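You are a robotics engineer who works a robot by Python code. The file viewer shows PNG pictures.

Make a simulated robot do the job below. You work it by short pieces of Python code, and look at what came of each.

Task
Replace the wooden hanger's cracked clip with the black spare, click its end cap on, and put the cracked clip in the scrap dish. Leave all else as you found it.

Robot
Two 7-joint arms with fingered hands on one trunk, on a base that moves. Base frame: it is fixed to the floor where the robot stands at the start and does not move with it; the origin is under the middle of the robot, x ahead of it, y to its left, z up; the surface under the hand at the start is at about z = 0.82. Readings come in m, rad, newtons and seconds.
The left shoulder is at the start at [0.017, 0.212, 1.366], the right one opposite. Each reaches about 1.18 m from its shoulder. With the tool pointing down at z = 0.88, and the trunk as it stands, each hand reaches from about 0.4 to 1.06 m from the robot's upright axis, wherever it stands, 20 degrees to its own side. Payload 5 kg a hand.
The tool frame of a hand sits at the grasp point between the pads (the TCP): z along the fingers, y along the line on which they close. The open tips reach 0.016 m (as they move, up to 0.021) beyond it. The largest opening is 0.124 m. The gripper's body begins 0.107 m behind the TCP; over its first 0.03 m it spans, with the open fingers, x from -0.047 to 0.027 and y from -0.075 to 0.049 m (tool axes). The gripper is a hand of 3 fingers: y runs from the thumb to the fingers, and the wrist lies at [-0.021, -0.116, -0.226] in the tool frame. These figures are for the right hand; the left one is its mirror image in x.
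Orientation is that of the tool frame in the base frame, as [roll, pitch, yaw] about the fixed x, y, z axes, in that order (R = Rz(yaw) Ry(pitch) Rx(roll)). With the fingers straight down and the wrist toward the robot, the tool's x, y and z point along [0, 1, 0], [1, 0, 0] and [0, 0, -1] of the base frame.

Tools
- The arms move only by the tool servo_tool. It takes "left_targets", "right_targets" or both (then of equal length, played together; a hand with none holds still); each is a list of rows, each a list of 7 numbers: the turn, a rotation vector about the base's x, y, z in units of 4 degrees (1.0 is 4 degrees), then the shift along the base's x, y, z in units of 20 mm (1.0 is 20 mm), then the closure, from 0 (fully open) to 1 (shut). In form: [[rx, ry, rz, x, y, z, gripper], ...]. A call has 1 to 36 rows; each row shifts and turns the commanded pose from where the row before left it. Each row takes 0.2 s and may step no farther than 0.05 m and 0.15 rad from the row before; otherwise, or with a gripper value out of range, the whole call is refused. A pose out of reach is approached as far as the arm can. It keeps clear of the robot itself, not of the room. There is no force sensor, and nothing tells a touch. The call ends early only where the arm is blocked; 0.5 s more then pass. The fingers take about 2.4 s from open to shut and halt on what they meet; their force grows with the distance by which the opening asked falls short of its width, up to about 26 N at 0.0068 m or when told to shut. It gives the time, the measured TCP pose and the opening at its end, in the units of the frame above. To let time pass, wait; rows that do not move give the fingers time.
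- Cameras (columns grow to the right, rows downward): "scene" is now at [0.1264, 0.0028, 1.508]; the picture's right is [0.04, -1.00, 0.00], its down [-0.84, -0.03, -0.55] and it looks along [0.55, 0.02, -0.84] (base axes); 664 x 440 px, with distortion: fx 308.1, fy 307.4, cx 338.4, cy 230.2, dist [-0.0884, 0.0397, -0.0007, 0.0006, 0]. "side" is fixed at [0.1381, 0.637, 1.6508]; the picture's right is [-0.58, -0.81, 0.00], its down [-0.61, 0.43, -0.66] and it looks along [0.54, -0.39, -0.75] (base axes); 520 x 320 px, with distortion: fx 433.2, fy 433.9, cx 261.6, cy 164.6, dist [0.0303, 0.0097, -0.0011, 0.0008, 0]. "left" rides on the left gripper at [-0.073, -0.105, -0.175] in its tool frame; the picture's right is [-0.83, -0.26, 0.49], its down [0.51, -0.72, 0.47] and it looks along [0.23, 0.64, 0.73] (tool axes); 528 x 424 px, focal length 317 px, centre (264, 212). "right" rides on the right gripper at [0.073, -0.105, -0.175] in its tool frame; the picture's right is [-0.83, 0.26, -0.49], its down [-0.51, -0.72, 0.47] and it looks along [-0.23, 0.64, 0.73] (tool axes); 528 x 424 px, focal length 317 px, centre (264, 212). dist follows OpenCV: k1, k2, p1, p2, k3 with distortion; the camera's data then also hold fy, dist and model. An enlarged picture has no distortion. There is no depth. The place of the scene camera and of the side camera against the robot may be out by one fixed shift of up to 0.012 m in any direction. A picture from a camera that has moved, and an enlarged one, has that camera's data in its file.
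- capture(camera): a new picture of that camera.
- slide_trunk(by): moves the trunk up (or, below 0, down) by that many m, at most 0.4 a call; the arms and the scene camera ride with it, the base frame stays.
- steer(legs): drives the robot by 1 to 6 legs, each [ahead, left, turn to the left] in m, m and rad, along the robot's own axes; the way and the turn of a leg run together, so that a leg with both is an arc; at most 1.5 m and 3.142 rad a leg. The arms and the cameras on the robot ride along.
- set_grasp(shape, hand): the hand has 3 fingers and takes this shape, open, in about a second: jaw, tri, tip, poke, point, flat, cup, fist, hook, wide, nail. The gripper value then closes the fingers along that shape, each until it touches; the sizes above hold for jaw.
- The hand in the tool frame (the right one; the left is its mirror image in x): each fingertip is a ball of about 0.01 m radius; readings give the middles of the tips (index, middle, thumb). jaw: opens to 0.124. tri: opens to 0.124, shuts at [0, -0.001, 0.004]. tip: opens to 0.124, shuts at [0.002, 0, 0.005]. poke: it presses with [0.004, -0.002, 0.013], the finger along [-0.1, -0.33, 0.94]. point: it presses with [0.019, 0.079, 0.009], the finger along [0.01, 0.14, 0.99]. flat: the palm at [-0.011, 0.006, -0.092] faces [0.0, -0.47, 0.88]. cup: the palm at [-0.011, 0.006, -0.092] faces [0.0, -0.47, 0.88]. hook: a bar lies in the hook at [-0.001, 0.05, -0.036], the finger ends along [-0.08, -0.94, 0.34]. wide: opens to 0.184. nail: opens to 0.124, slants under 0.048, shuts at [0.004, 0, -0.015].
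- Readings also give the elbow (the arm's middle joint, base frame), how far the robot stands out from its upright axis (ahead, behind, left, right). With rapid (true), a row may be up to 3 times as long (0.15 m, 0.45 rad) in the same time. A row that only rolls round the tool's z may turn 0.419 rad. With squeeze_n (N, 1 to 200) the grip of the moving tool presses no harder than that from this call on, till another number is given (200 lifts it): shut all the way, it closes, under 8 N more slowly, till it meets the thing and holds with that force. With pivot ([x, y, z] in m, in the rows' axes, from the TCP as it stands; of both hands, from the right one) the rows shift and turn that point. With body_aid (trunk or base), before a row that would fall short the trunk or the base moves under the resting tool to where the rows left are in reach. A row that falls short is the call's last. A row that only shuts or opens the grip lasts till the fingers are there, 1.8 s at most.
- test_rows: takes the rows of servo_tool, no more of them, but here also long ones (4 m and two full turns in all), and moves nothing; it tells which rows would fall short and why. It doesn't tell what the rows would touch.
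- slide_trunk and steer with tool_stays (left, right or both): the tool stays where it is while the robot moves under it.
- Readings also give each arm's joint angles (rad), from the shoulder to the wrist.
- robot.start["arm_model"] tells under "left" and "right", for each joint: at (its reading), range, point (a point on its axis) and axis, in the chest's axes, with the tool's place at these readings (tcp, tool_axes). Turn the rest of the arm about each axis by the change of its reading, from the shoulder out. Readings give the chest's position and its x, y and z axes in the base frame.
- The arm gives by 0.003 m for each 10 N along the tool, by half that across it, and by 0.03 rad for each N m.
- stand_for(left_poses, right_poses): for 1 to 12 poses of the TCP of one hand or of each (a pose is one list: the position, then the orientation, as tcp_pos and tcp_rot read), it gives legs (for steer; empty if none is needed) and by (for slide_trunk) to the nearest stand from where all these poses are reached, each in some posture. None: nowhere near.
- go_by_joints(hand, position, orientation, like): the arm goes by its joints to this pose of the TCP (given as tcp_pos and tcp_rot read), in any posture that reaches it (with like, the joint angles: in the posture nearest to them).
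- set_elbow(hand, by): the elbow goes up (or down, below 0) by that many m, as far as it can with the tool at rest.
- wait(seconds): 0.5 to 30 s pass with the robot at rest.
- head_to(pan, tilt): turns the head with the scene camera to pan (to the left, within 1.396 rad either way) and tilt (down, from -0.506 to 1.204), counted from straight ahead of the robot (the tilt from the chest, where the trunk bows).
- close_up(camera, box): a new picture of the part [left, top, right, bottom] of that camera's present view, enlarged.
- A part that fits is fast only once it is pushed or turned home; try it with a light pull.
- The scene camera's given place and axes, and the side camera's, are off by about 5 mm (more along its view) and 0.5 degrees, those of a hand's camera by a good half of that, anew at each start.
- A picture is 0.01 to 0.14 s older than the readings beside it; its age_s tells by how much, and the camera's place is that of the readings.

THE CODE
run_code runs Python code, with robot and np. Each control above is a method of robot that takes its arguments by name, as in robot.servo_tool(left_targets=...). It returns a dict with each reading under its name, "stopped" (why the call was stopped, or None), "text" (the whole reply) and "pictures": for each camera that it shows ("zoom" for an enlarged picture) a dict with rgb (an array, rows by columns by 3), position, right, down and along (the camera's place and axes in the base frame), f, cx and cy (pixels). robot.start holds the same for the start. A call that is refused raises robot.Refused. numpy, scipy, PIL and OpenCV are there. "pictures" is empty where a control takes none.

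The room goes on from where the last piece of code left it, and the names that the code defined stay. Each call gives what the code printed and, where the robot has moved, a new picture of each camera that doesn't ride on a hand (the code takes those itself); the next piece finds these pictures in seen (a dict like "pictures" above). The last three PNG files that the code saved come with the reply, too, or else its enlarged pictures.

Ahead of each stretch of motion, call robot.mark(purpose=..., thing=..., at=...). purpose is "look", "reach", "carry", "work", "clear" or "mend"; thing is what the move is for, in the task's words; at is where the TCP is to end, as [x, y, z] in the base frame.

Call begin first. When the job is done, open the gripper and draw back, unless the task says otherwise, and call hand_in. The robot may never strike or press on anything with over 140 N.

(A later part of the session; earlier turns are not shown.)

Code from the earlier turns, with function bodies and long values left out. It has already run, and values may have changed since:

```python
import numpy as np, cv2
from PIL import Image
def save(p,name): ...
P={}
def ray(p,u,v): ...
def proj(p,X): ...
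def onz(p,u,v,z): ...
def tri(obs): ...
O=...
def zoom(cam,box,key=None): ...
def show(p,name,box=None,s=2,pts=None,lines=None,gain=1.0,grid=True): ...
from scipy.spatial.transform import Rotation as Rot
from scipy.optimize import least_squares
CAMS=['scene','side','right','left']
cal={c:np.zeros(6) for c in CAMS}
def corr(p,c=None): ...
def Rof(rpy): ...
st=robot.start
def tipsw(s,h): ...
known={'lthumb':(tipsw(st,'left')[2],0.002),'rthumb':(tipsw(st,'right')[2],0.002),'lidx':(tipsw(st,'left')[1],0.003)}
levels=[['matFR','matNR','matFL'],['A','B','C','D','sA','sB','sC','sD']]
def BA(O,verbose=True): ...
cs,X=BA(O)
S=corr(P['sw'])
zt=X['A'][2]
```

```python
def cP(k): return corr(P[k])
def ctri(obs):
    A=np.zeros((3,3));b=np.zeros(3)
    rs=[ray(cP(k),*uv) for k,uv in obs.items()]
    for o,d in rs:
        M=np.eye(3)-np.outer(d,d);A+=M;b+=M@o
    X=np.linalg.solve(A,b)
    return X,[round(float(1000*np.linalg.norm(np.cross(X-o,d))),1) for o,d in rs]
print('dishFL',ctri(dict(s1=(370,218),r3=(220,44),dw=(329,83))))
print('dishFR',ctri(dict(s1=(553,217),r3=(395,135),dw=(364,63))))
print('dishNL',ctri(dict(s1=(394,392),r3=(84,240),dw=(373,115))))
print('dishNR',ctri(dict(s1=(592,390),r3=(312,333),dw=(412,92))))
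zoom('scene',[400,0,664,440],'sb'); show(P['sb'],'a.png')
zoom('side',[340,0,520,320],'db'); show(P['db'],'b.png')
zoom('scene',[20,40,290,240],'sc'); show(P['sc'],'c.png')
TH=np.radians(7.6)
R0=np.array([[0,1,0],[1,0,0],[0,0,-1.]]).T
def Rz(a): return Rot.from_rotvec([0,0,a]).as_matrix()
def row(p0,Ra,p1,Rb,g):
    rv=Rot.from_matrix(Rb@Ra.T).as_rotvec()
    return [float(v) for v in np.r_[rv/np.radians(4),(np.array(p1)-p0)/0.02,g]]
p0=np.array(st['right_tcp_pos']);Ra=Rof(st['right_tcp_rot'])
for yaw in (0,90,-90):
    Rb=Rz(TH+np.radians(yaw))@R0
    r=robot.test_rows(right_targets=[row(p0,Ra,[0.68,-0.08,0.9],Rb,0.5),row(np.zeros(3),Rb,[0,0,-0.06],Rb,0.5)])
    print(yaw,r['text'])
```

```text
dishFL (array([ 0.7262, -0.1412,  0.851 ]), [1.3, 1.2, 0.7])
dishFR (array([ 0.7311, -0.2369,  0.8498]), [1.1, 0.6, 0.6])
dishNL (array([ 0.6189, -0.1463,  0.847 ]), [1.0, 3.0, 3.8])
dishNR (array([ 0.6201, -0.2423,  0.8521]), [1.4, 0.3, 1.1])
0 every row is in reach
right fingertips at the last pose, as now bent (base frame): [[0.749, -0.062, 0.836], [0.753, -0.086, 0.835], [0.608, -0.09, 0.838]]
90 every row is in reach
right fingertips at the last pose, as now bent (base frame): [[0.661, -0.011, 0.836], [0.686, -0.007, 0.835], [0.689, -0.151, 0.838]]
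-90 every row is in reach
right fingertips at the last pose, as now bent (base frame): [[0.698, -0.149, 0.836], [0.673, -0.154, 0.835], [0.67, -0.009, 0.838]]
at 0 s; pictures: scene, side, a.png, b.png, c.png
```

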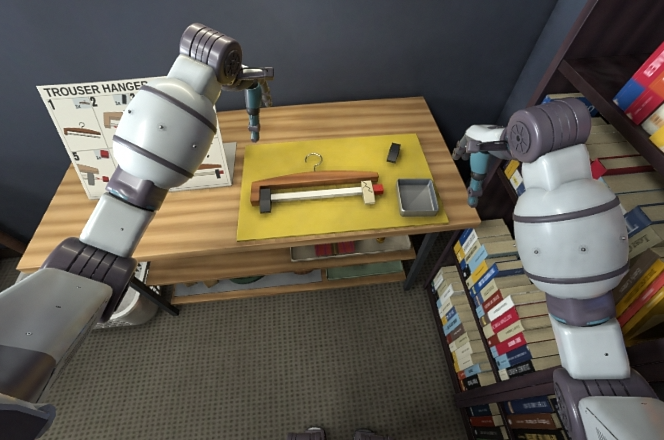

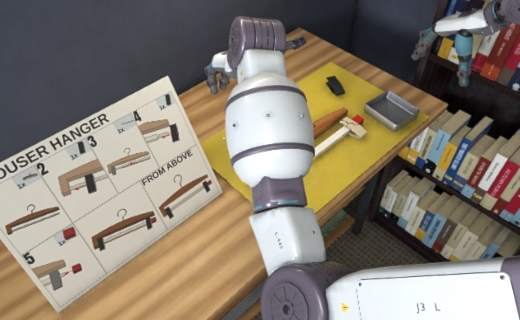

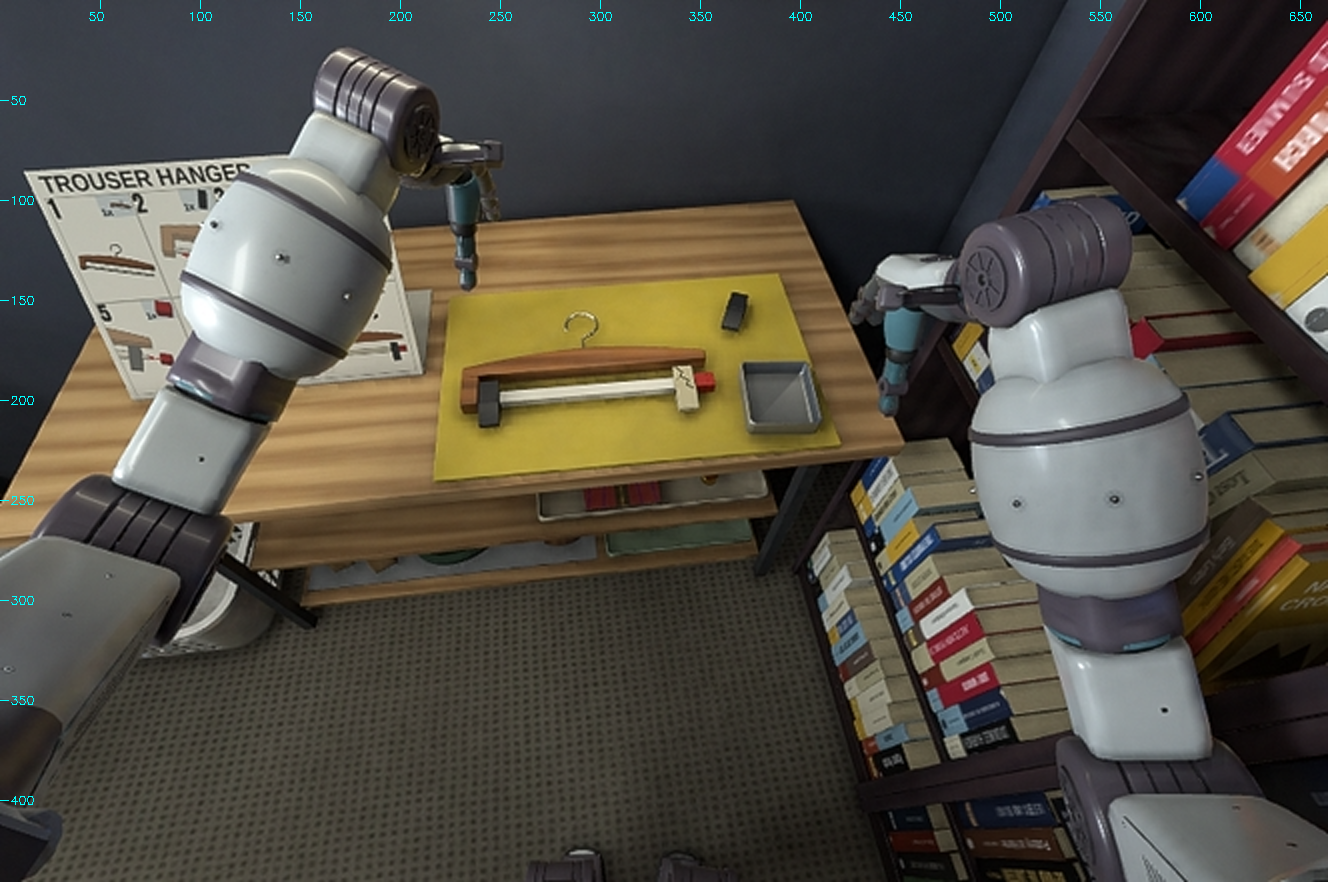

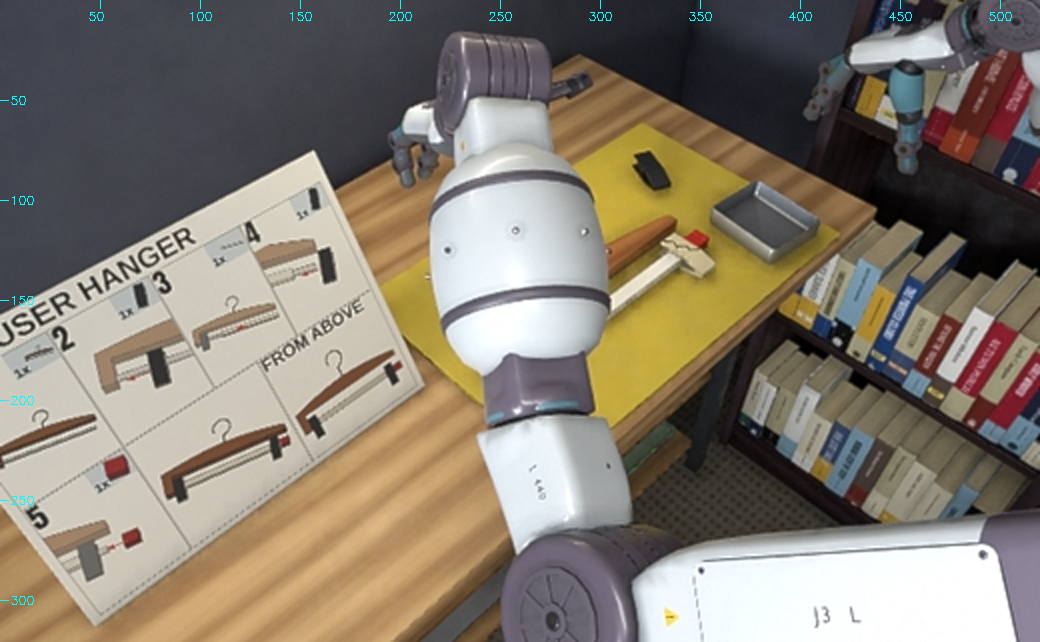

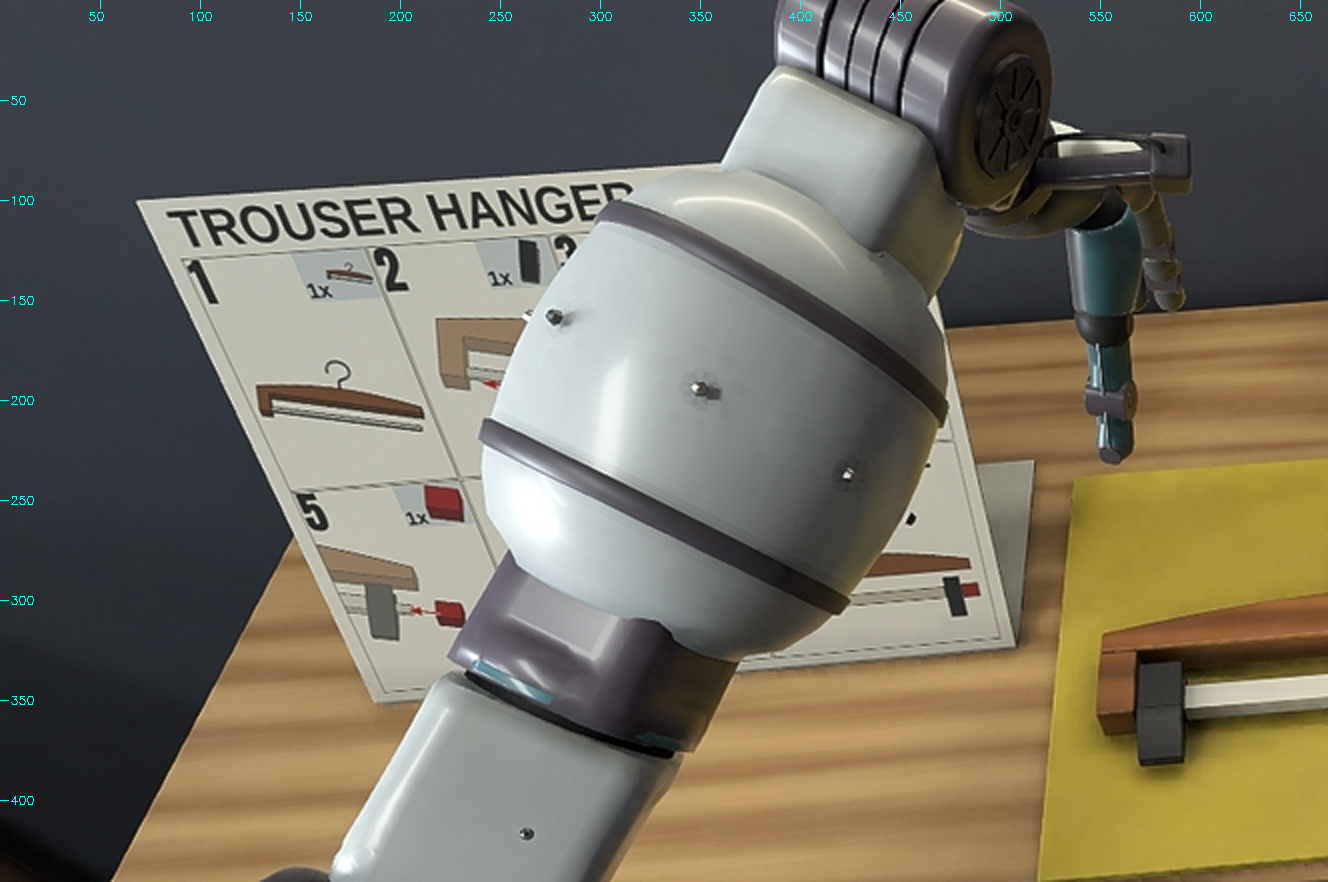

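```python
print(ctri(dict(sb=(398,287),db=(362,220))))
for uv in [(398,287),(420,370),(438,437)]: print(onz(cP('sb'),*uv,0.0))
print('card BR',onz(cP('sc'),507,323,0.82),'base',onz(cP('sc'),517,231,0.82))
AM=st['arm_model']
def fk(h,q,s=None):
    s=s or st; m=AM[h]; Rc=np.array(s['chest axes']).T; pc=np.array(s['chest position'])
    Rm=np.eye(3);t=np.zeros(3);pts=[]
    for i in range(7):
        a=np.array(m['axis'][i]);a=a/np.linalg.norm(a);p=np.array(m['point'][i]); pts.append(Rm@p+t)
        Ri=Rot.from_rotvec(a*(q[i]-m['at'][i])).as_matrix()
        t=t+Rm@(p-Ri@p);Rm=Rm@Ri
    return pc+Rc@(Rm@np.array(m['tcp'])+t),Rc@Rm@np.array(m['tool_axes']).T,np.array([pc+Rc@p for p in pts])
def ik(h,p,R,q0):
    def f(q):
        a,B,_=fk(h,q); return np.r_[(a-p)*100,Rot.from_matrix(B@R.T).as_rotvec()*30,(q-q0)*0.05]
    rg=np.array(AM[h]['range']); return least_squares(f,q0,bounds=(rg[:,0],rg[:,1])).x
print(fk('right',AM['right']['at'])[:2])
for sg in (1,-1):
  q=np.array(AM['right']['at'])
  for p,yaw in [([0.70,-0.087,0.84],0),([0.68,-0.06,0.88],45*sg),([0.67,-0.04,0.84],90*sg),([0.67,-0.19,0.88],90*sg),([0.83,-0.135,0.84],90*sg-24)]:
    q=ik('right',np.array(p),Rz(TH+np.radians(yaw))@R0,q); pts=fk('right',q)[2]; print(yaw,q,'elbow',pts[3],'wrist',pts[5])
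```

```text
(array([ 0.7571, -0.4275, -0.0016]), [7.0, 7.0])
[ 0.7489 -0.4257  0.    ]
[ 0.3421 -0.4786  0.    ]
[ 0.0885 -0.5126  0.    ]
card BR [0.7165 0.3395 0.82  ] base [0.9026 0.3663 0.82  ]
(array([ 0.6206, -0.2713,  0.9798]), array([[ 0.0001,  1.    , -0.0004],
       [ 1.    , -0.0001,  0.0001],
       [ 0.0001, -0.0004, -1.    ]]))
0 [ 0.5126  0.2028 -0.3886  1.7292  0.139  -1.336   0.2965] elbow [ 0.2017 -0.2944  0.9319] wrist [ 0.588  -0.1235  1.0655]
45 [ 0.6262  0.3037 -0.4161  1.6878  0.7431 -1.3764 -0.4196] elbow [ 0.2449 -0.3405  0.965 ] wrist [ 0.6266 -0.165   1.1055]
90 [ 0.7684  0.26   -0.4962  1.3804  1.0972 -1.5829 -1.1996] elbow [ 0.3016 -0.3178  0.9959] wrist [ 0.7065 -0.152   1.0655]
90 [ 0.7585  0.4389 -0.3752  1.4245  1.2275 -1.6974 -1.2929] elbow [ 0.2841 -0.4027  1.0176] wrist [ 0.7065 -0.302   1.1055]
66 [ 0.9908  0.2362 -0.4096  0.9143  1.0397 -1.3616 -1.1626] elbow [ 0.3785 -0.3094  1.0678] wrist [ 0.8178 -0.2521  1.0655]
0 [ 0.5126  0.2028 -0.3886  1.7292  0.139  -1.336   0.2965] elbow [ 0.2017 -0.2944  0.9319] wrist [ 0.588  -0.1235  1.0655]
-45 [ 0.5221 -0.0377 -0.4051  1.7363 -0.4591 -1.71    0.9163] elbow [ 0.2077 -0.1792  0.9278] wrist [ 0.575  -0.0067  1.1055]
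-90 [ 0.5949 -0.2421 -0.3246  1.4268 -0.7718 -1.9706  1.553 ] elbow [ 0.2336 -0.0855  0.9578] wrist [0.6334 0.072  1.0655]
-90 [ 0.5775 -0.0653 -0.2139  1.631  -0.6902 -1.9946  1.3538] elbow [ 0.2334 -0.1725  0.9404] wrist [ 0.6334 -0.078   1.1055]
-114 [ 1.1069 -0.2065 -0.0657  0.5988 -0.6513 -1.8348  1.9939] elbow [ 0.4118 -0.1109  1.1146] wrist [ 0.8421 -0.0178  1.0655]
at 0 s; pictures: none, as the robot has not moved
```

```python
robot.mark(purpose='reach',thing='end cap',at=[0.698,-0.088,0.842])
r=robot.set_grasp(shape='tip',hand='right'); last=r; print(r['text'])
r2=robot.capture(camera='right'); show(r2['pictures']['right'],'a.png')
zoom('scene',[430,100,540,220],'t'); show(P['t'],'b.png',s=1)
zoom('side',[400,0,520,100],'t'); show(P['t'],'c.png',s=2)
```

```text
time_s: 0.9
left_tcp_pos: [0.7969, 0.2321, 0.993]
left_tcp_rot: [3.141, 0.001, 1.572]
left_grip_width: 0.1236
left_shape: jaw
left_fingertips: [[-0.0089, 0.0705, 0.0038], [0.0155, 0.071, 0.0053], [-0.0006, -0.0714, 0.0021]]
left_joint angles: [0.845, 0.485, -0.45, 1.635, 0.447, -1.443, 0.431]
left_elbow: [0.3075, 0.4225, 1.0485]
right_tcp_pos: [0.6215, -0.2718, 0.98]
right_tcp_rot: [3.14, 0.0, 1.571]
right_grip_width: 0.1193
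right_shape: tip
right_fingertips: [[0.0014, 0.0672, 0.0039], [-0.0124, -0.0039, -0.0516], [0.0001, -0.0721, 0.0021]]
right_joint angles: [0.433, 0.443, -0.105, 2.1, 0.361, -1.628, 0.304]
right_elbow: [0.1626, -0.4141, 0.9569]
trunk travel left (down, up): [-0.549, 0.014]
robot x, y, heading: [0.0011, -0.0019, -0.004]
stands out: [0.893, 0.26, 0.513, 0.497]
chest position: [-0.0038, 0.0004, 1.3699]
chest axes: [[0.984, 0.0, -0.1782], [0.0, 1.0, 0.0], [0.1782, 0.0, 0.984]]
head pan, tilt: [0.035, 0.991]
at 1 s; pictures: scene, side, a.png, b.png, c.png
```

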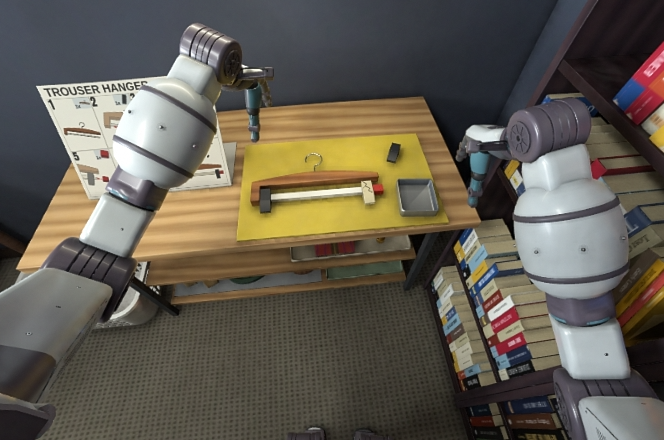

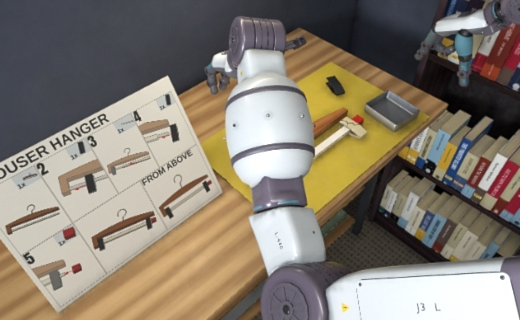

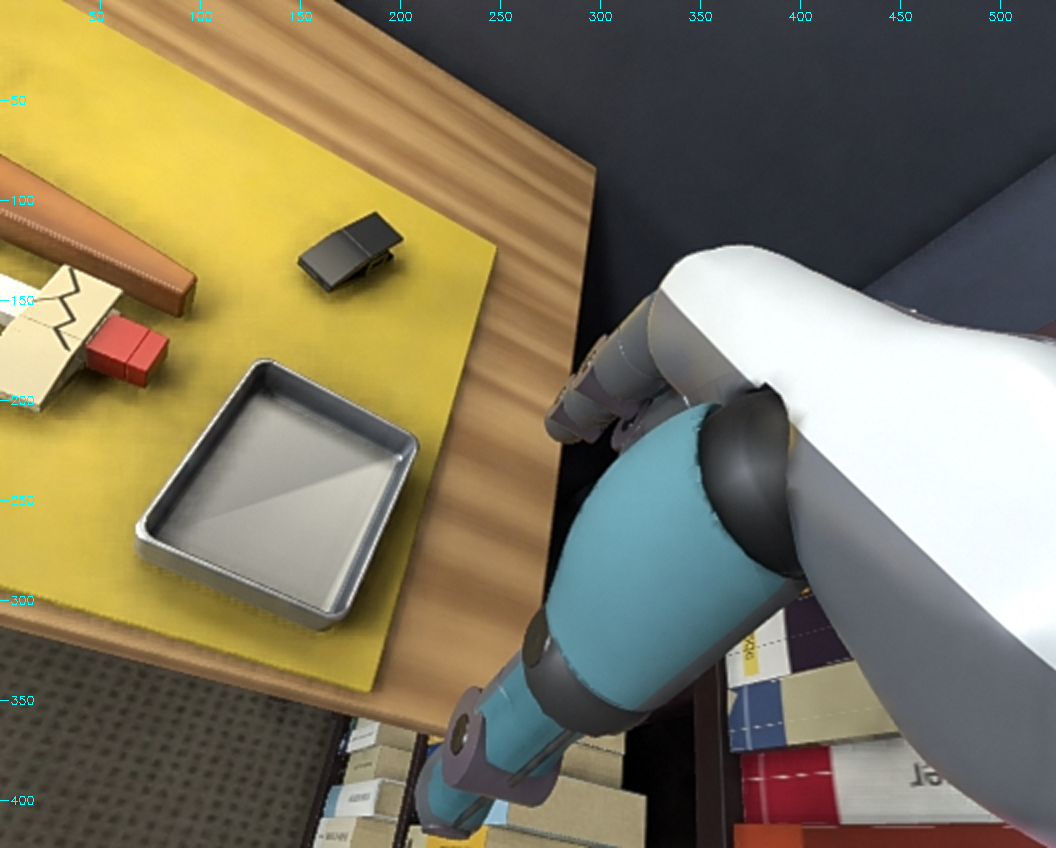

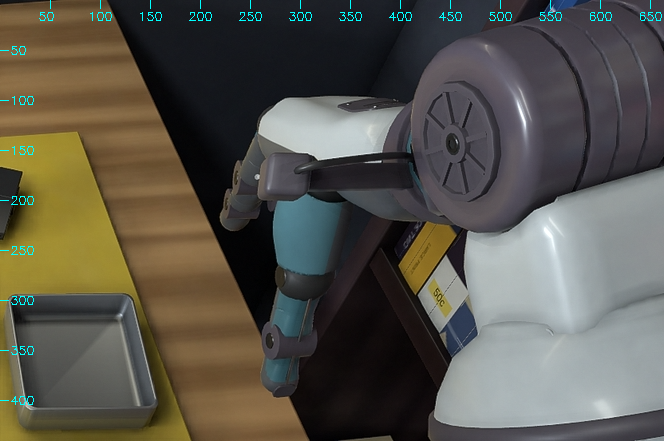

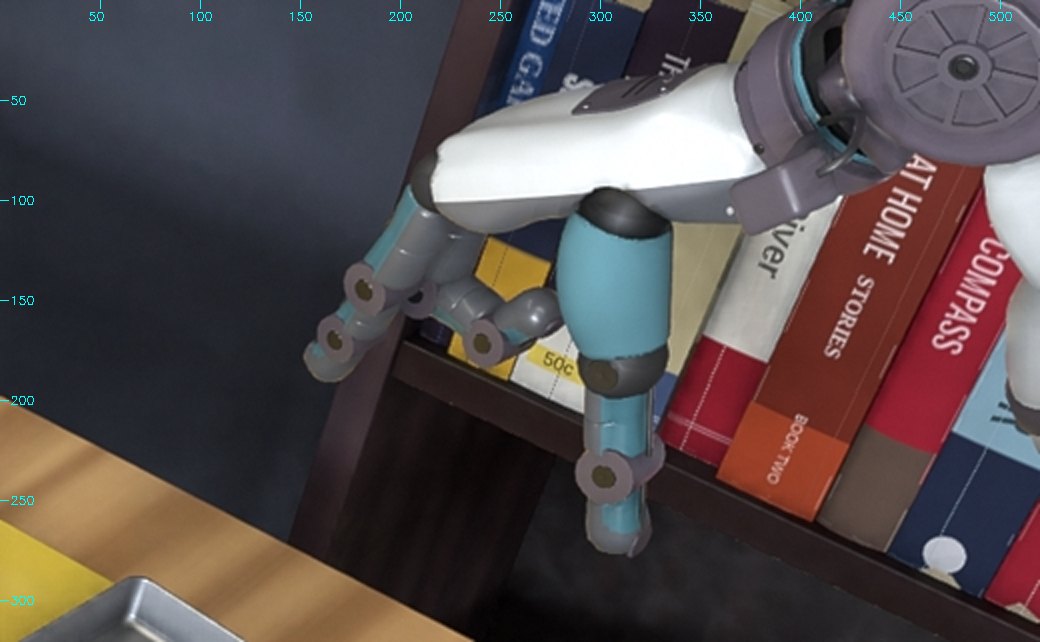

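```python
from scipy.spatial.transform import Slerp
from scipy.interpolate import CubicSpline, PchipInterpolator
cmd={h:dict(p=np.array(last[h+'_tcp_pos']),R=Rof(last[h+'_tcp_rot']),g=0.0) for h in('left','right')}
def ease(t): return t*t*(3-2*t)
def path(h,wps,n,gs=None,lin=False):
    """wps: list of (p,R,g); smooth path from the commanded pose, n rows"""
    c=cmd[h]; W=[(c['p'],c['R'],c['g'])]+[(np.array(p,float),R,g) for p,R,g in wps]
    ps=np.array([w[0] for w in W]); rv=np.array([Rot.from_matrix(w[1]@c['R'].T).as_rotvec() for w in W]); g=np.array([w[2] for w in W])
    d=np.sqrt(np.linalg.norm(np.diff(ps,axis=0),axis=1)+0.15*np.linalg.norm(np.diff(rv,axis=0),axis=1)+1e-6)
    s=np.r_[0,np.cumsum(d)]/d.sum()
    f=PchipInterpolator(s,np.c_[ps,rv,g],axis=0)
    t=np.arange(1,n+1)/n; t=t if lin else ease(t)
    V=f(t)
    out=[(v[:3],Rot.from_rotvec(v[3:6]).as_matrix()@c['R'],float(np.clip(v[6],0,1))) for v in V]
    if gs is not None: out=[(p,R,float(gg)) for (p,R,_),gg in zip(out,gs)]
    return out
def rows_of(h,poses):
    p,R=cmd[h]['p'],cmd[h]['R'];rows=[]
    for q,B,g in poses: rows.append(row(p,R,q,B,g));p,R=q,B
    return rows
def report(r,hands=('left','right')):
    print('t',r['time_s'],'stopped',r['stopped'])
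    for h in hands:
        p=np.array(r[h+'_tcp_pos']);Rm=Rof(r[h+'_tcp_rot'])
        print(h,'pos',p,'err mm',np.round(1000*(p-cmd[h]['p']),1),'rot err deg',np.round(np.degrees(Rot.from_matrix(Rm@cmd[h]['R'].T).as_rotvec()),2),'w',r[h+'_grip_width'],'elbow',r[h+'_elbow'])
        print('   tips tool',r[h+'_fingertips'],' world',np.round(tipsw(r,h),4).tolist())
def go(left=None,right=None,quiet=False,**kw):
    global last
    a={}
    if left and right:
        n=max(len(left),len(right)); left=left+[left[-1]]*(n-len(left)); right=right+[right[-1]]*(n-len(right))
    if left: a['left_targets']=rows_of('left',left)
    if right: a['right_targets']=rows_of('right',right)
    r=robot.servo_tool(**a,**kw)
    for h,ps in(('left',left),('right',right)):
        if ps: cmd[h]=dict(p=ps[-1][0],R=ps[-1][1],g=ps[-1][2])
    last=r
    if not quiet: report(r)
    if r['stopped']: print(r['text'])
    return r
RH=Rz(TH)@R0
U=np.array([np.cos(TH),np.sin(TH),0]);Wv=np.array([np.sin(TH),-np.cos(TH),0]);Z=np.array([0,0,1.])
n=12
robot.mark(purpose='reach',thing='wooden hanger (left hand) and its end cap (right hand)',at=[0.6983,-0.0883,0.89])
r=go(left=path('left',[([0.7235,0.145,0.89],RH,0.6)],n,gs=np.minimum(0.6,0.07*np.arange(1,n+1))),
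     right=path('right',[([0.6983,-0.0883,0.89],RH,0.75)],n,gs=np.minimum(0.75,0.08*np.arange(1,n+1))))
print(r['text']); print(r['pictures'].keys())
def cap(cam,key):
    p=robot.capture(camera=cam)['pictures'][cam]; p['cam']=cam; P[key]=p; return p
show(cap('right','r4'),'a.png'); show(cap('left','l4'),'b.png')
```

```text
t 3.8 stopped None
left pos [0.7244 0.1463 0.8898] err mm [ 0.9  1.3 -0.2] rot err deg [-0.12  0.02 -0.25] w 0.0493 elbow [0.2479, 0.3756, 0.9794]
   tips tool [[-0.0078, 0.0339, 0.0047], [0.0147, 0.0351, 0.005], [0.0003, -0.035, 0.0027]]  world [[0.759, 0.1429, 0.8851], [0.7573, 0.1654, 0.8847], [0.6896, 0.1421, 0.8871]]
right pos [ 0.6969 -0.0879  0.8882] err mm [-1.4  0.4 -1.8] rot err deg [ 0.05  0.04 -0.25] w 0.029 elbow [0.2178, -0.2999, 0.9402]
   tips tool [[0.0023, 0.0208, 0.0049], [-0.0126, -0.0046, -0.0566], [-0.0001, -0.0217, 0.0036]]  world [[0.7172, -0.083, 0.8833], [0.694, -0.101, 0.9448], [0.6754, -0.0908, 0.8846]]
time_s: 3.8
left_tcp_pos: [0.7244, 0.1463, 0.8898]
left_tcp_rot: [-3.141, 0.002, 1.699]
left_grip_width: 0.0493
left_shape: jaw
left_fingertips: [[-0.0078, 0.0339, 0.0047], [0.0147, 0.0351, 0.005], [0.0003, -0.035, 0.0027]]
left_joint angles: [0.653, 0.393, -0.532, 1.758, 0.182, -1.449, 0.682]
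left_elbow: [0.2479, 0.3756, 0.9794]
right_tcp_pos: [0.6969, -0.0879, 0.8882]
right_tcp_rot: [-3.141, -0.001, 1.699]
right_grip_width: 0.029
right_shape: tip
right_fingertips: [[0.0023, 0.0208, 0.0049], [-0.0126, -0.0046, -0.0566], [-0.0001, -0.0217, 0.0036]]
right_joint angles: [0.55, 0.22, -0.393, 1.803, 0.166, -1.436, 0.318]
right_elbow: [0.2178, -0.2999, 0.9402]
left joints allow a turn about the tool's z of: [3.84, -1.396]
right joints allow a turn about the tool's z of: [1.222, -3.665]
trunk travel left (down, up): [-0.549, 0.014]
robot x, y, heading: [0.0011, -0.0019, -0.004]
stands out: [0.802, 0.26, 0.468, 0.382]
chest position: [-0.0037, 0.0004, 1.3699]
chest axes: [[0.984, 0.0, -0.1782], [0.0, 1.0, 0.0], [0.1782, 0.0, 0.984]]
head pan, tilt: [0.035, 0.991]
dict_keys([])
at 4 s; pictures: scene, side, a.png, b.png
```

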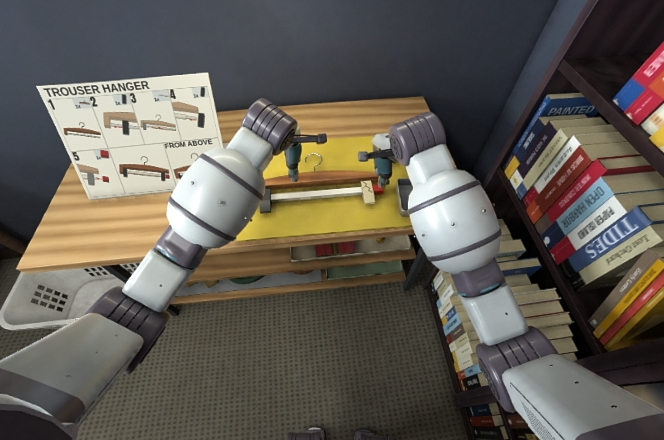

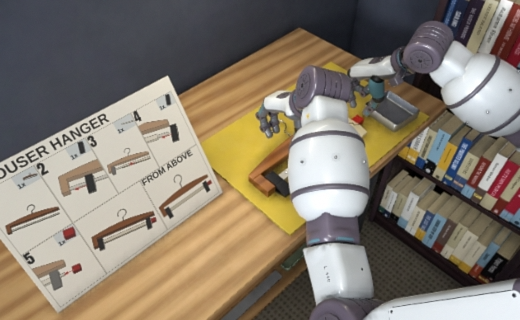

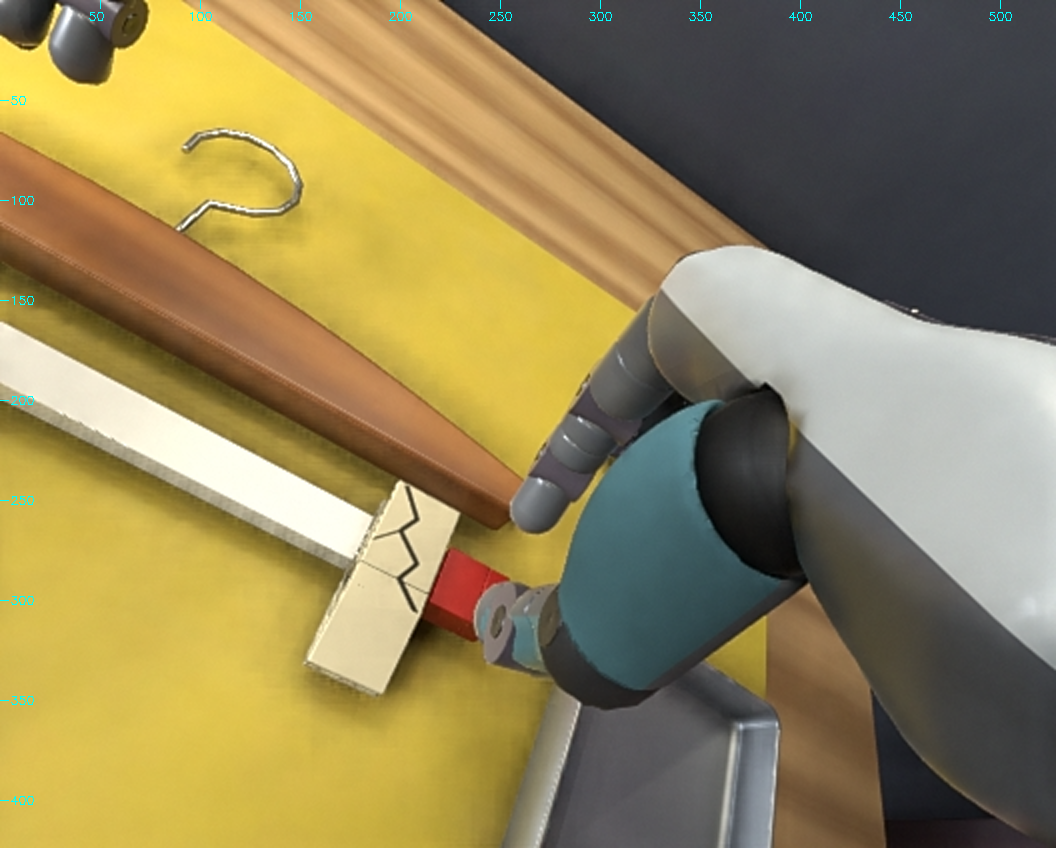

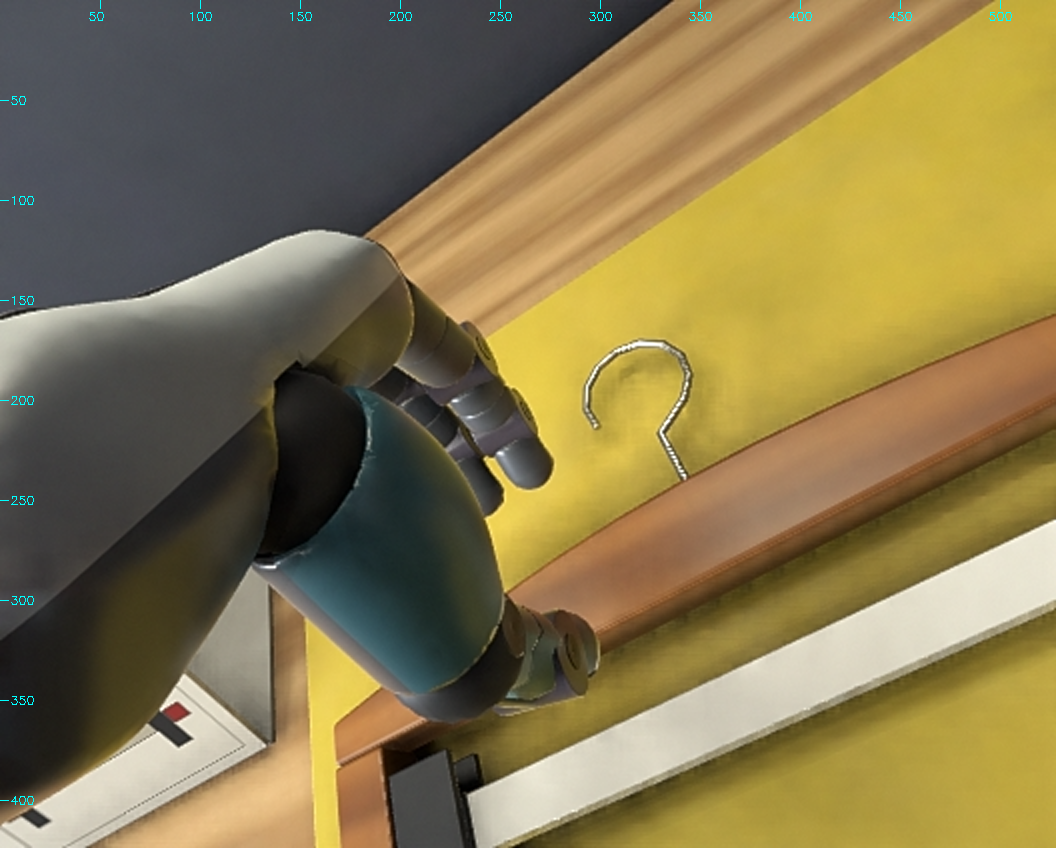

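```python
r=robot.capture(camera='right'); print([k for k in r]); print(r['text'])
zoom('right',[145,230,285,350],'r5'); show(P['r5'],'a.png')
zoom('right',[230,170,340,280],'r6'); show(P['r6'],'b.png',gain=1.6)
zoom('side',[330,60,420,130],'d6'); show(P['d6'],'c.png',gain=1.4)
```

```text
['stopped', 'text', 'taken', 'pictures']
taken
at 4 s; pictures: a.png, b.png, c.png
```

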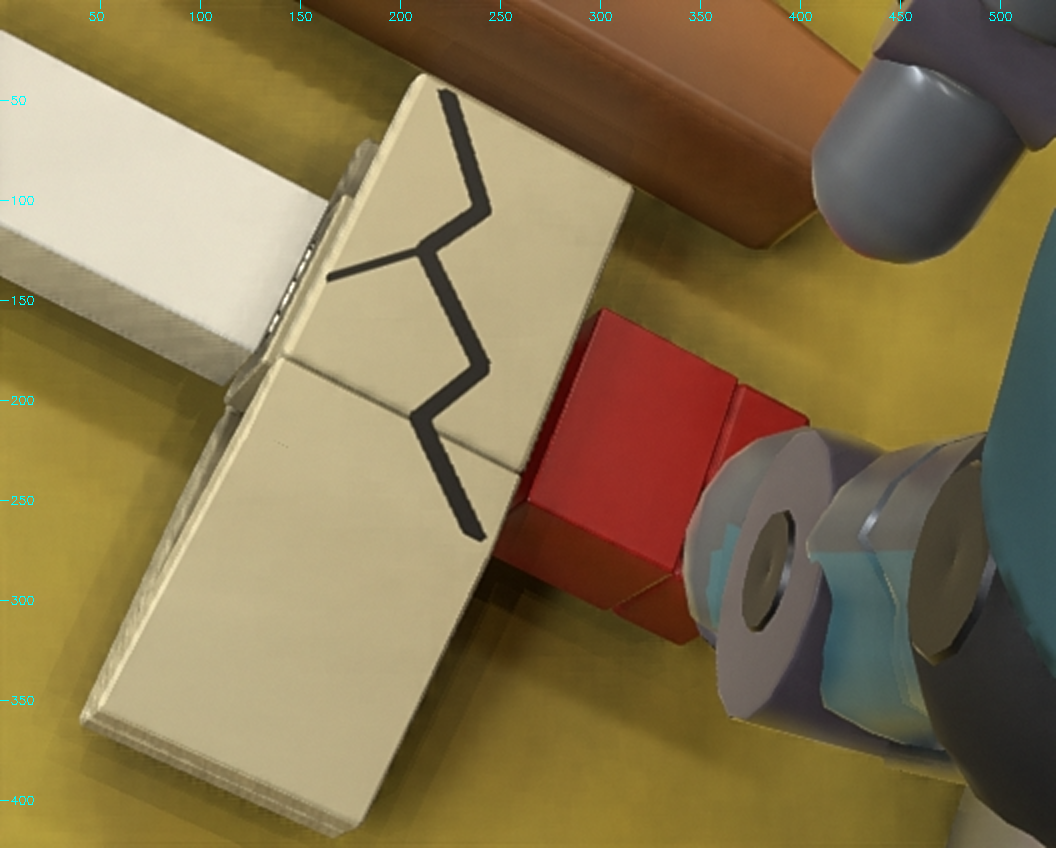

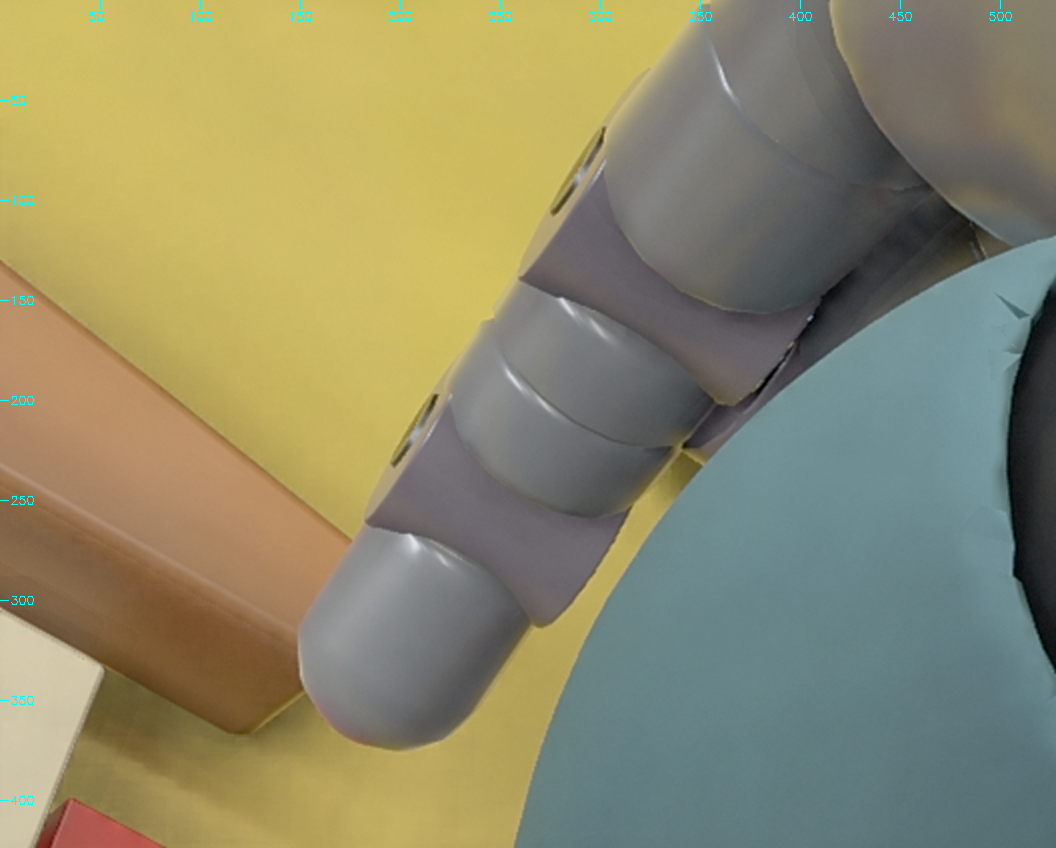

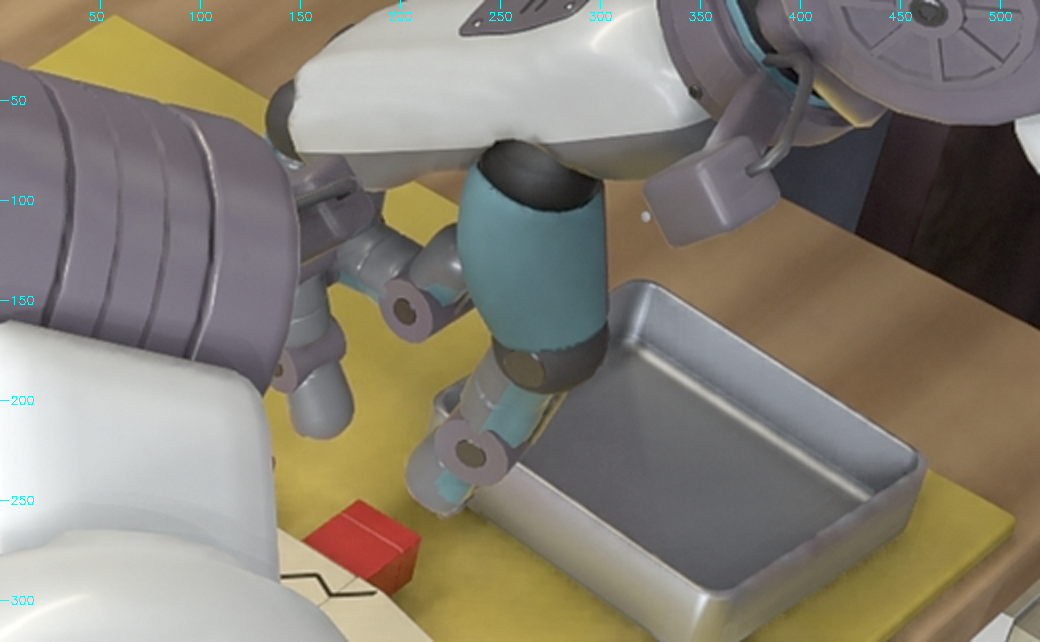

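```python
O['A']['r5']=(209.5,36);O['B']['r5']=(317.5,93.5);O['C']['r5']=(140.5,177.5);O['D']['r5']=(261,236.5);O['E']['r5']=(180,410);O['F']['r5']=(45,354)
O['capFR']['r5']=(404,209);O['capNRb']['r5']=(341,322)
O['capFL']=dict(r1=(268,174),r5=(301,154));O['capNL']=dict(r1=(204,250),r5=(264,250))
O['capFm']=dict(r1=(355,213),r5=(370,191),s1=(267,246));O['capNm']=dict(r1=(299,290),r5=(338,286),s1=(274,281))
O['capNmb']=dict(r1=(297,333),r5=(305,305),s1=(273,302))
O['hooktip'].update(r4=(92,75),l4=(298.5,214)); O['hookbend'].update(r4=(105,102),l4=(330.5,216))
O['crk1']=dict(r1=(188,121),r5=(244,105)) ;O['crk2']=dict(r1=(125,206),r5=(206,208))
O['iDIP']=dict(d6=(139,185),r6=(208,215)); O['tIP']=dict(d6=(235,227),r5=(384,286)); O['tMCP']=dict(d6=(262,184),r5=(474,281))
O['itip']=dict(r6=(202,322),d6=(161,203))
known['itip']=(tipsw(last,'right')[0],0.003)
levels=[['matFR','matNR','matFL'],['sA','sB','sC','sD']]
cs,X=BA(O); cal.update(cs)
pr=np.array(last['right_tcp_pos']);Rr=Rof(last['right_tcp_rot'])
for n in ['iDIP','tIP','tMCP','itip']: print(n,(X[n]-pr)@Rr)
for k in ['r4','l4']:
    h=P[k]['cam']; print(h,'cam in tool',(P[k]['position']-np.array(last[h+'_tcp_pos']))@Rof(last[h+'_tcp_rot']))
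for k,h in [('r0','right'),('l0','left')]: print(h,'cam in tool start',(P[k]['position']-np.array(st[h+'_tcp_pos']))@Rof(st[h+'_tcp_rot']))
```

```text
scene [ 0.0006  0.002   0.0083 -0.0063 -0.0006 -0.0017]
side [ 0.0053  0.0041  0.0014 -0.0011 -0.0007 -0.002 ]
right [ 0.0027  0.0001 -0.0012 -0.0021 -0.0022 -0.0068]
left [-0.0003  0.0005  0.0002 -0.0004 -0.0005  0.0005]
A [ 0.7163 -0.0407  0.8474] {'s1': [-0.4, 0.8], 'd1': [0.8, 2.5], 'r1': [0.3, -1.3], 'r5': [1.1, -0.0]}
B [ 0.7204 -0.0682  0.8473] {'s1': [0.4, 0.4], 'd1': [-0.3, 0.6], 'r1': [0.0, -0.9], 'r5': [0.3, 0.6]}
C [ 0.6809 -0.0459  0.8462] {'s1': [-0.1, 1.0], 'd1': [0.4, 0.1], 'r1': [-0.1, -0.0], 'r5': [0.6, -0.7]}
D [ 0.6842 -0.0732  0.8473] {'s1': [-1.3, -1.0], 'd1': [-0.5, -1.6], 'r1': [0.4, 0.8], 'r5': [-0.9, 0.9]}
E [ 0.6497 -0.0782  0.839 ] {'s1': [0.8, -0.9], 'd1': [-0.7, 0.8], 'r1': [0.3, -0.9], 'r5': [-0.6, 1.4]}
F [ 0.6452 -0.0504  0.8393] {'s1': [-0.5, 0.1], 'd1': [1.9, 0.8], 'r5': [0.4, -1.0]}
capFR [ 0.7105 -0.0994  0.8454] {'s1': [-0.2, -0.1], 'd1': [-0.4, 0.2], 'r1': [-0.5, 0.4], 'r5': [1.1, -0.1]}
capNR [ 0.6877 -0.1029  0.8453] {'s1': [0.3, 0.0], 'd1': [0.0, 0.2], 'r1': [-0.0, -0.2]}
capNRb [ 0.6876 -0.1031  0.8283] {'s1': [-0.4, -0.4], 'd1': [-0.8, 0.1], 'r1': [-0.6, 0.7], 'r5': [1.3, 0.1]}
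sA [ 0.8831 -0.1377  0.8473] {'s1': [0.0, -0.5], 'd2': [0.4, 0.8], 'r2': [0.2, -0.3]}
sB [ 0.876  -0.164   0.8473] {'s1': [-0.1, 0.1], 'd2': [0.1, -0.4], 'r2': [-0.1, -0.0]}
sC [ 0.8486 -0.1279  0.8473] {'s1': [1.1, -0.0], 'd2': [-0.2, -0.9], 'r2': [-0.9, 0.0]}
sD [ 0.8411 -0.1544  0.8475] {'s1': [-0.6, 1.2], 'd2': [-0.9, -0.7], 'r2': [0.4, 0.6]}
sE [ 0.807  -0.1445  0.8402] {'s1': [-0.5, 0.2], 'd2': [0.6, 0.9], 'r2': [0.7, -0.7]}
sF [ 0.8149 -0.1182  0.8392] {'s1': [-0.2, -0.2], 'd2': [0.3, 0.6], 'r2': [0.3, -0.3]}
woodFR [ 0.7522 -0.0876  0.8489] {'s1': [-0.9, -0.8], 'd1': [-0.4, -1.6], 'r1': [-0.4, 1.8]}
woodNR [ 0.7368 -0.0896  0.8484] {'s1': [-0.3, -0.3], 'd1': [-0.3, -0.7], 'r1': [-0.2, 0.8]}
matFR [ 0.9603 -0.2257  0.8226] {'sw': [-0.3, -0.3], 'rw': [0.3, 0.8], 'dw': [-0.4, 0.4]}
matNR [ 0.6049 -0.2775  0.8225] {'sw': [0.3, -0.9], 'rw': [-0.5, 0.7], 'dw': [-0.7, -0.5]}
matFL [0.8807 0.3308 0.8226] {'sw': [0.0, 0.0]}
tabFR [ 1.1806 -0.2782  0.8178] {'sw': [0.1, -0.1], 'rw': [-0.2, 0.0]}
hooktip [0.7983 0.125  0.8357] {'s2': [0.4, 0.7], 'l0': [-0.3, 0.7], 'r4': [0.5, -0.8], 'l4': [-0.1, -0.3]}
hookbend [0.7807 0.0975 0.8367] {'s2': [0.3, 0.4], 'l0': [-0.3, -0.0], 'r4': [-0.1, -0.8], 'l4': [0.4, 0.1]}
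lthumb [0.7242 0.2316 0.9894] {'sw': [0.1, -1.4]}
rthumb [ 0.5493 -0.2718  0.9779] {'dw': [-0.3, 0.1]}
lidx [0.8693 0.2488 0.9886] {'dw': [0.9, 0.5]}
capFL [ 0.7071 -0.0723  0.8448] {'r1': [-0.4, 0.6], 'r5': [0.5, -0.6]}
capNL [ 0.6833 -0.0756  0.846 ] {'r1': [-0.5, 0.7], 'r5': [0.6, -0.7]}
capFm [ 0.7094 -0.0902  0.8449] {'r1': [-0.2, -0.2], 'r5': [-0.0, -0.6], 's1': [0.9, 0.6]}
capNm [ 0.6864 -0.0935  0.8449] {'r1': [-0.4, 0.1], 'r5': [-0.5, -0.7], 's1': [1.8, -0.0]}
capNmb [ 0.6862 -0.0937  0.8279] {'r1': [-0.2, 0.1], 'r5': [0.8, -0.2], 's1': [-0.4, 0.5]}
crk1 [ 0.7068 -0.0553  0.8481] {'r1': [-0.2, 0.2], 'r5': [0.2, -0.3]}
crk2 [ 0.6824 -0.0602  0.8482] {'r1': [-0.0, 0.0], 'r5': [0.0, -0.0]}
iDIP [ 0.7291 -0.0731  0.8972] {'d6': [-0.6, -2.4], 'r6': [-0.8, 1.0]}
tIP [ 0.6627 -0.0831  0.9055] {'d6': [0.2, 0.2], 'r5': [0.1, -0.2]}
tMCP [ 0.6496 -0.0796  0.9472] {'d6': [0.3, 0.3], 'r5': [0.1, -0.3]}
itip [ 0.7192 -0.0852  0.8832] {'r6': [-1.0, -0.2], 'd6': [0.7, -0.6]}
iDIP [ 0.0106  0.0339 -0.009 ]
tIP [ 0.0092 -0.0333 -0.0173]
tMCP [ 0.0143 -0.0459 -0.059 ]
itip [-0.0002  0.0225  0.005 ]
right cam in tool [ 0.0733 -0.1044 -0.1751]
left cam in tool [-0.0732 -0.1069 -0.1762]
right cam in tool start [ 0.0735 -0.1032 -0.1768]
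left cam in tool start [-0.0731 -0.1054 -0.175 ]
at 4 s; pictures: none, as the robot has not moved
```

```python
def camR(p): 
    U_,_,Vt=np.linalg.svd(np.stack([p['right'],p['down'],p['along']],1)); return U_@Vt
for h,ks in(('right',('r0','r4')),('left',('l0','l4'))):
    for k,s in zip(ks,(st,last)):
        p,Rm,_=fk(h,s[h+'_joint angles'],s)
        print(h,k,'fk',p,'read',s[h+'_tcp_pos'],'cam in fk tool',(P[k]['position']-p)@Rm,np.degrees(Rot.from_matrix(Rm.T@camR(P[k])).as_rotvec()),'| read',np.degrees(Rot.from_matrix(Rof(s[h+'_tcp_rot']).T@camR(P[k])).as_rotvec()))
r=robot.test_rows(right_targets=[[0,0,0,0,0,0,0.75]],left_targets=[[0,0,0,0,0,0,0.6]]); print(r)
print(cap('right','tmp')['position'],P['r4']['position'],P['r5']['position'])
print([k for k in dir(robot) if not k.startswith('_')])
```

```text
right r0 fk [ 0.621  -0.2718  0.9802] read [0.6216, -0.2717, 0.98] cam in fk tool [ 0.0733 -0.1028 -0.1765] [-31.7352  48.7348 144.0516] | read [-31.8042  48.6776 144.1241]
right r4 fk [ 0.6959 -0.0873  0.8881] read [0.6969, -0.0879, 0.8882] cam in fk tool [ 0.073  -0.1033 -0.1751] [-31.8648  48.8319 144.1396] | read [-31.7158  48.862  144.0908]
left l0 fk [0.7964 0.2329 0.9929] read [0.7969, 0.2321, 0.993] cam in fk tool [-0.074  -0.1049 -0.175 ] [ -31.791   -48.8821 -144.1042] | read [ -31.7759  -48.8274 -144.0556]
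left l4 fk [0.7235 0.1471 0.8915] read [0.7244, 0.1463, 0.8898] cam in fk tool [-0.0743 -0.1057 -0.1746] [ -31.7871  -48.6065 -144.1201] | read [ -31.7428  -48.7865 -144.1013]
{'stopped': None, 'text': 'every row is in reach\nleft fingertips at the last pose, as now bent (base frame): [[0.758, 0.141, 0.885], [0.756, 0.164, 0.885], [0.689, 0.14, 0.887]]\nright fingertips at the last pose, as now bent (base frame): [[0.718, -0.083, 0.886], [0.696, -0.102, 0.947], [0.676, -0.091, 0.887]]', 'every row is in reach': '', 'left fingertips at the last pose, as now bent (base frame)': [[0.758, 0.141, 0.885], [0.756, 0.164, 0.885], [0.689, 0.14, 0.887]], 'right fingertips at the last pose, as now bent (base frame)': [[0.718, -0.083, 0.886], [0.696, -0.102, 0.947], [0.676, -0.091, 0.887]], 'pictures': {}}
[ 0.5841 -0.0287  1.0634] [ 0.5841 -0.0287  1.0634] [ 0.5841 -0.0287  1.0634]
['Refused', 'start']
at 4 s; pictures: scene, side
```

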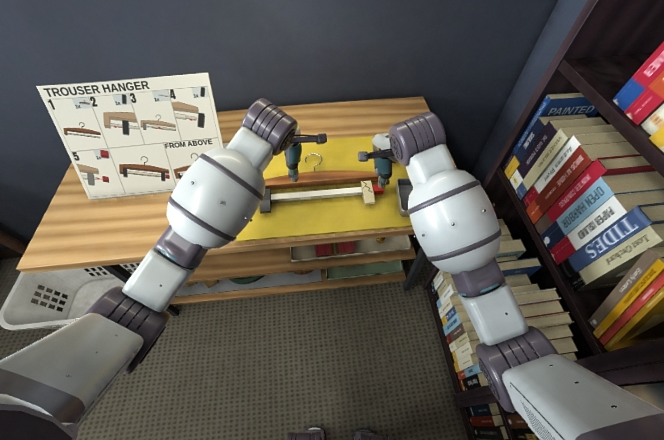

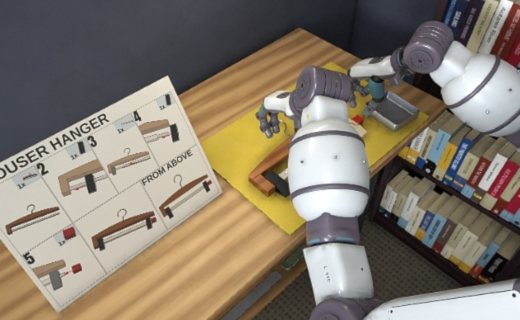

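```python
def onplane(p,uv,p0,n):
    o,d=ray(p,*uv); return o+d*((p0-o)@n)/(d@n)
def in_tool(k,uv,s,h,x):
    p=np.array(s[h+'_tcp_pos']);Rm=Rof(s[h+'_tcp_rot'])
    return (onplane(cP(k),uv,p+Rm[:,0]*x,Rm[:,0])-p)@Rm
print('mDIP',in_tool('d6',(202,155),last,'right',-0.005))
print('mPIP(start)',in_tool('t',(207,149),st,'right',-0.005),'mDIP(start)',in_tool('t',(241,171),st,'right',-0.005),'iDIP',in_tool('t',(167,171),st,'right',0.011),'iPIP',in_tool('t',(182,145),st,'right',0.013))
print('iDIP now',in_tool('d6',(139,185),last,'right',0.0115))
# nominal projection of index tip in hand cameras
for k,h in(('r6','right'),('l4','left'),('r4','right')):
    print(k,proj(P[k],tipsw(last,h)),proj(cP(k),tipsw(last,h)))
zoom('side',[240,70,340,150],'d7'); show(P['d7'],'a.png',gain=1.4,pts=proj(cP('d7'),tipsw(last,'left')))
zoom('right',[0,0,100,80],'r7'); show(P['r7'],'b.png',gain=1.4,pts=proj(cP('r7'),tipsw(last,'left')))
zoom('left',[200,150,340,280],'l7'); show(P['l7'],'c.png',gain=1.4,pts=proj(cP('l7'),tipsw(last,'left')))
```

```text
mDIP [-0.005   0.0059 -0.0375]
mPIP(start) [-0.005   0.0444 -0.0348] mDIP(start) [-0.005   0.0102 -0.0334] iDIP [ 0.011   0.0628 -0.0104] iPIP [ 0.013   0.0559 -0.0392]
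iDIP now [ 0.0115  0.0326 -0.0085]
r6 [[200.9505 326.3923]
 [464.6831 359.7831]
 [151.3316 539.2965]] [[188.0369 322.442 ]
 [444.8396 356.9202]
 [135.328  533.3064]]
l4 [[260.934  234.4985]
 [236.5225 247.8549]
 [277.3122 325.9903]] [[261.537  233.7341]
 [237.1022 247.1275]
 [278.0774 325.1531]]
r4 [[268.6316 254.6805]
 [337.0619 263.3444]
 [255.7571 309.9224]] [[265.281  253.6556]
 [331.9131 262.6016]
 [251.6047 308.3682]]
at 4 s; pictures: a.png, b.png, c.png
```

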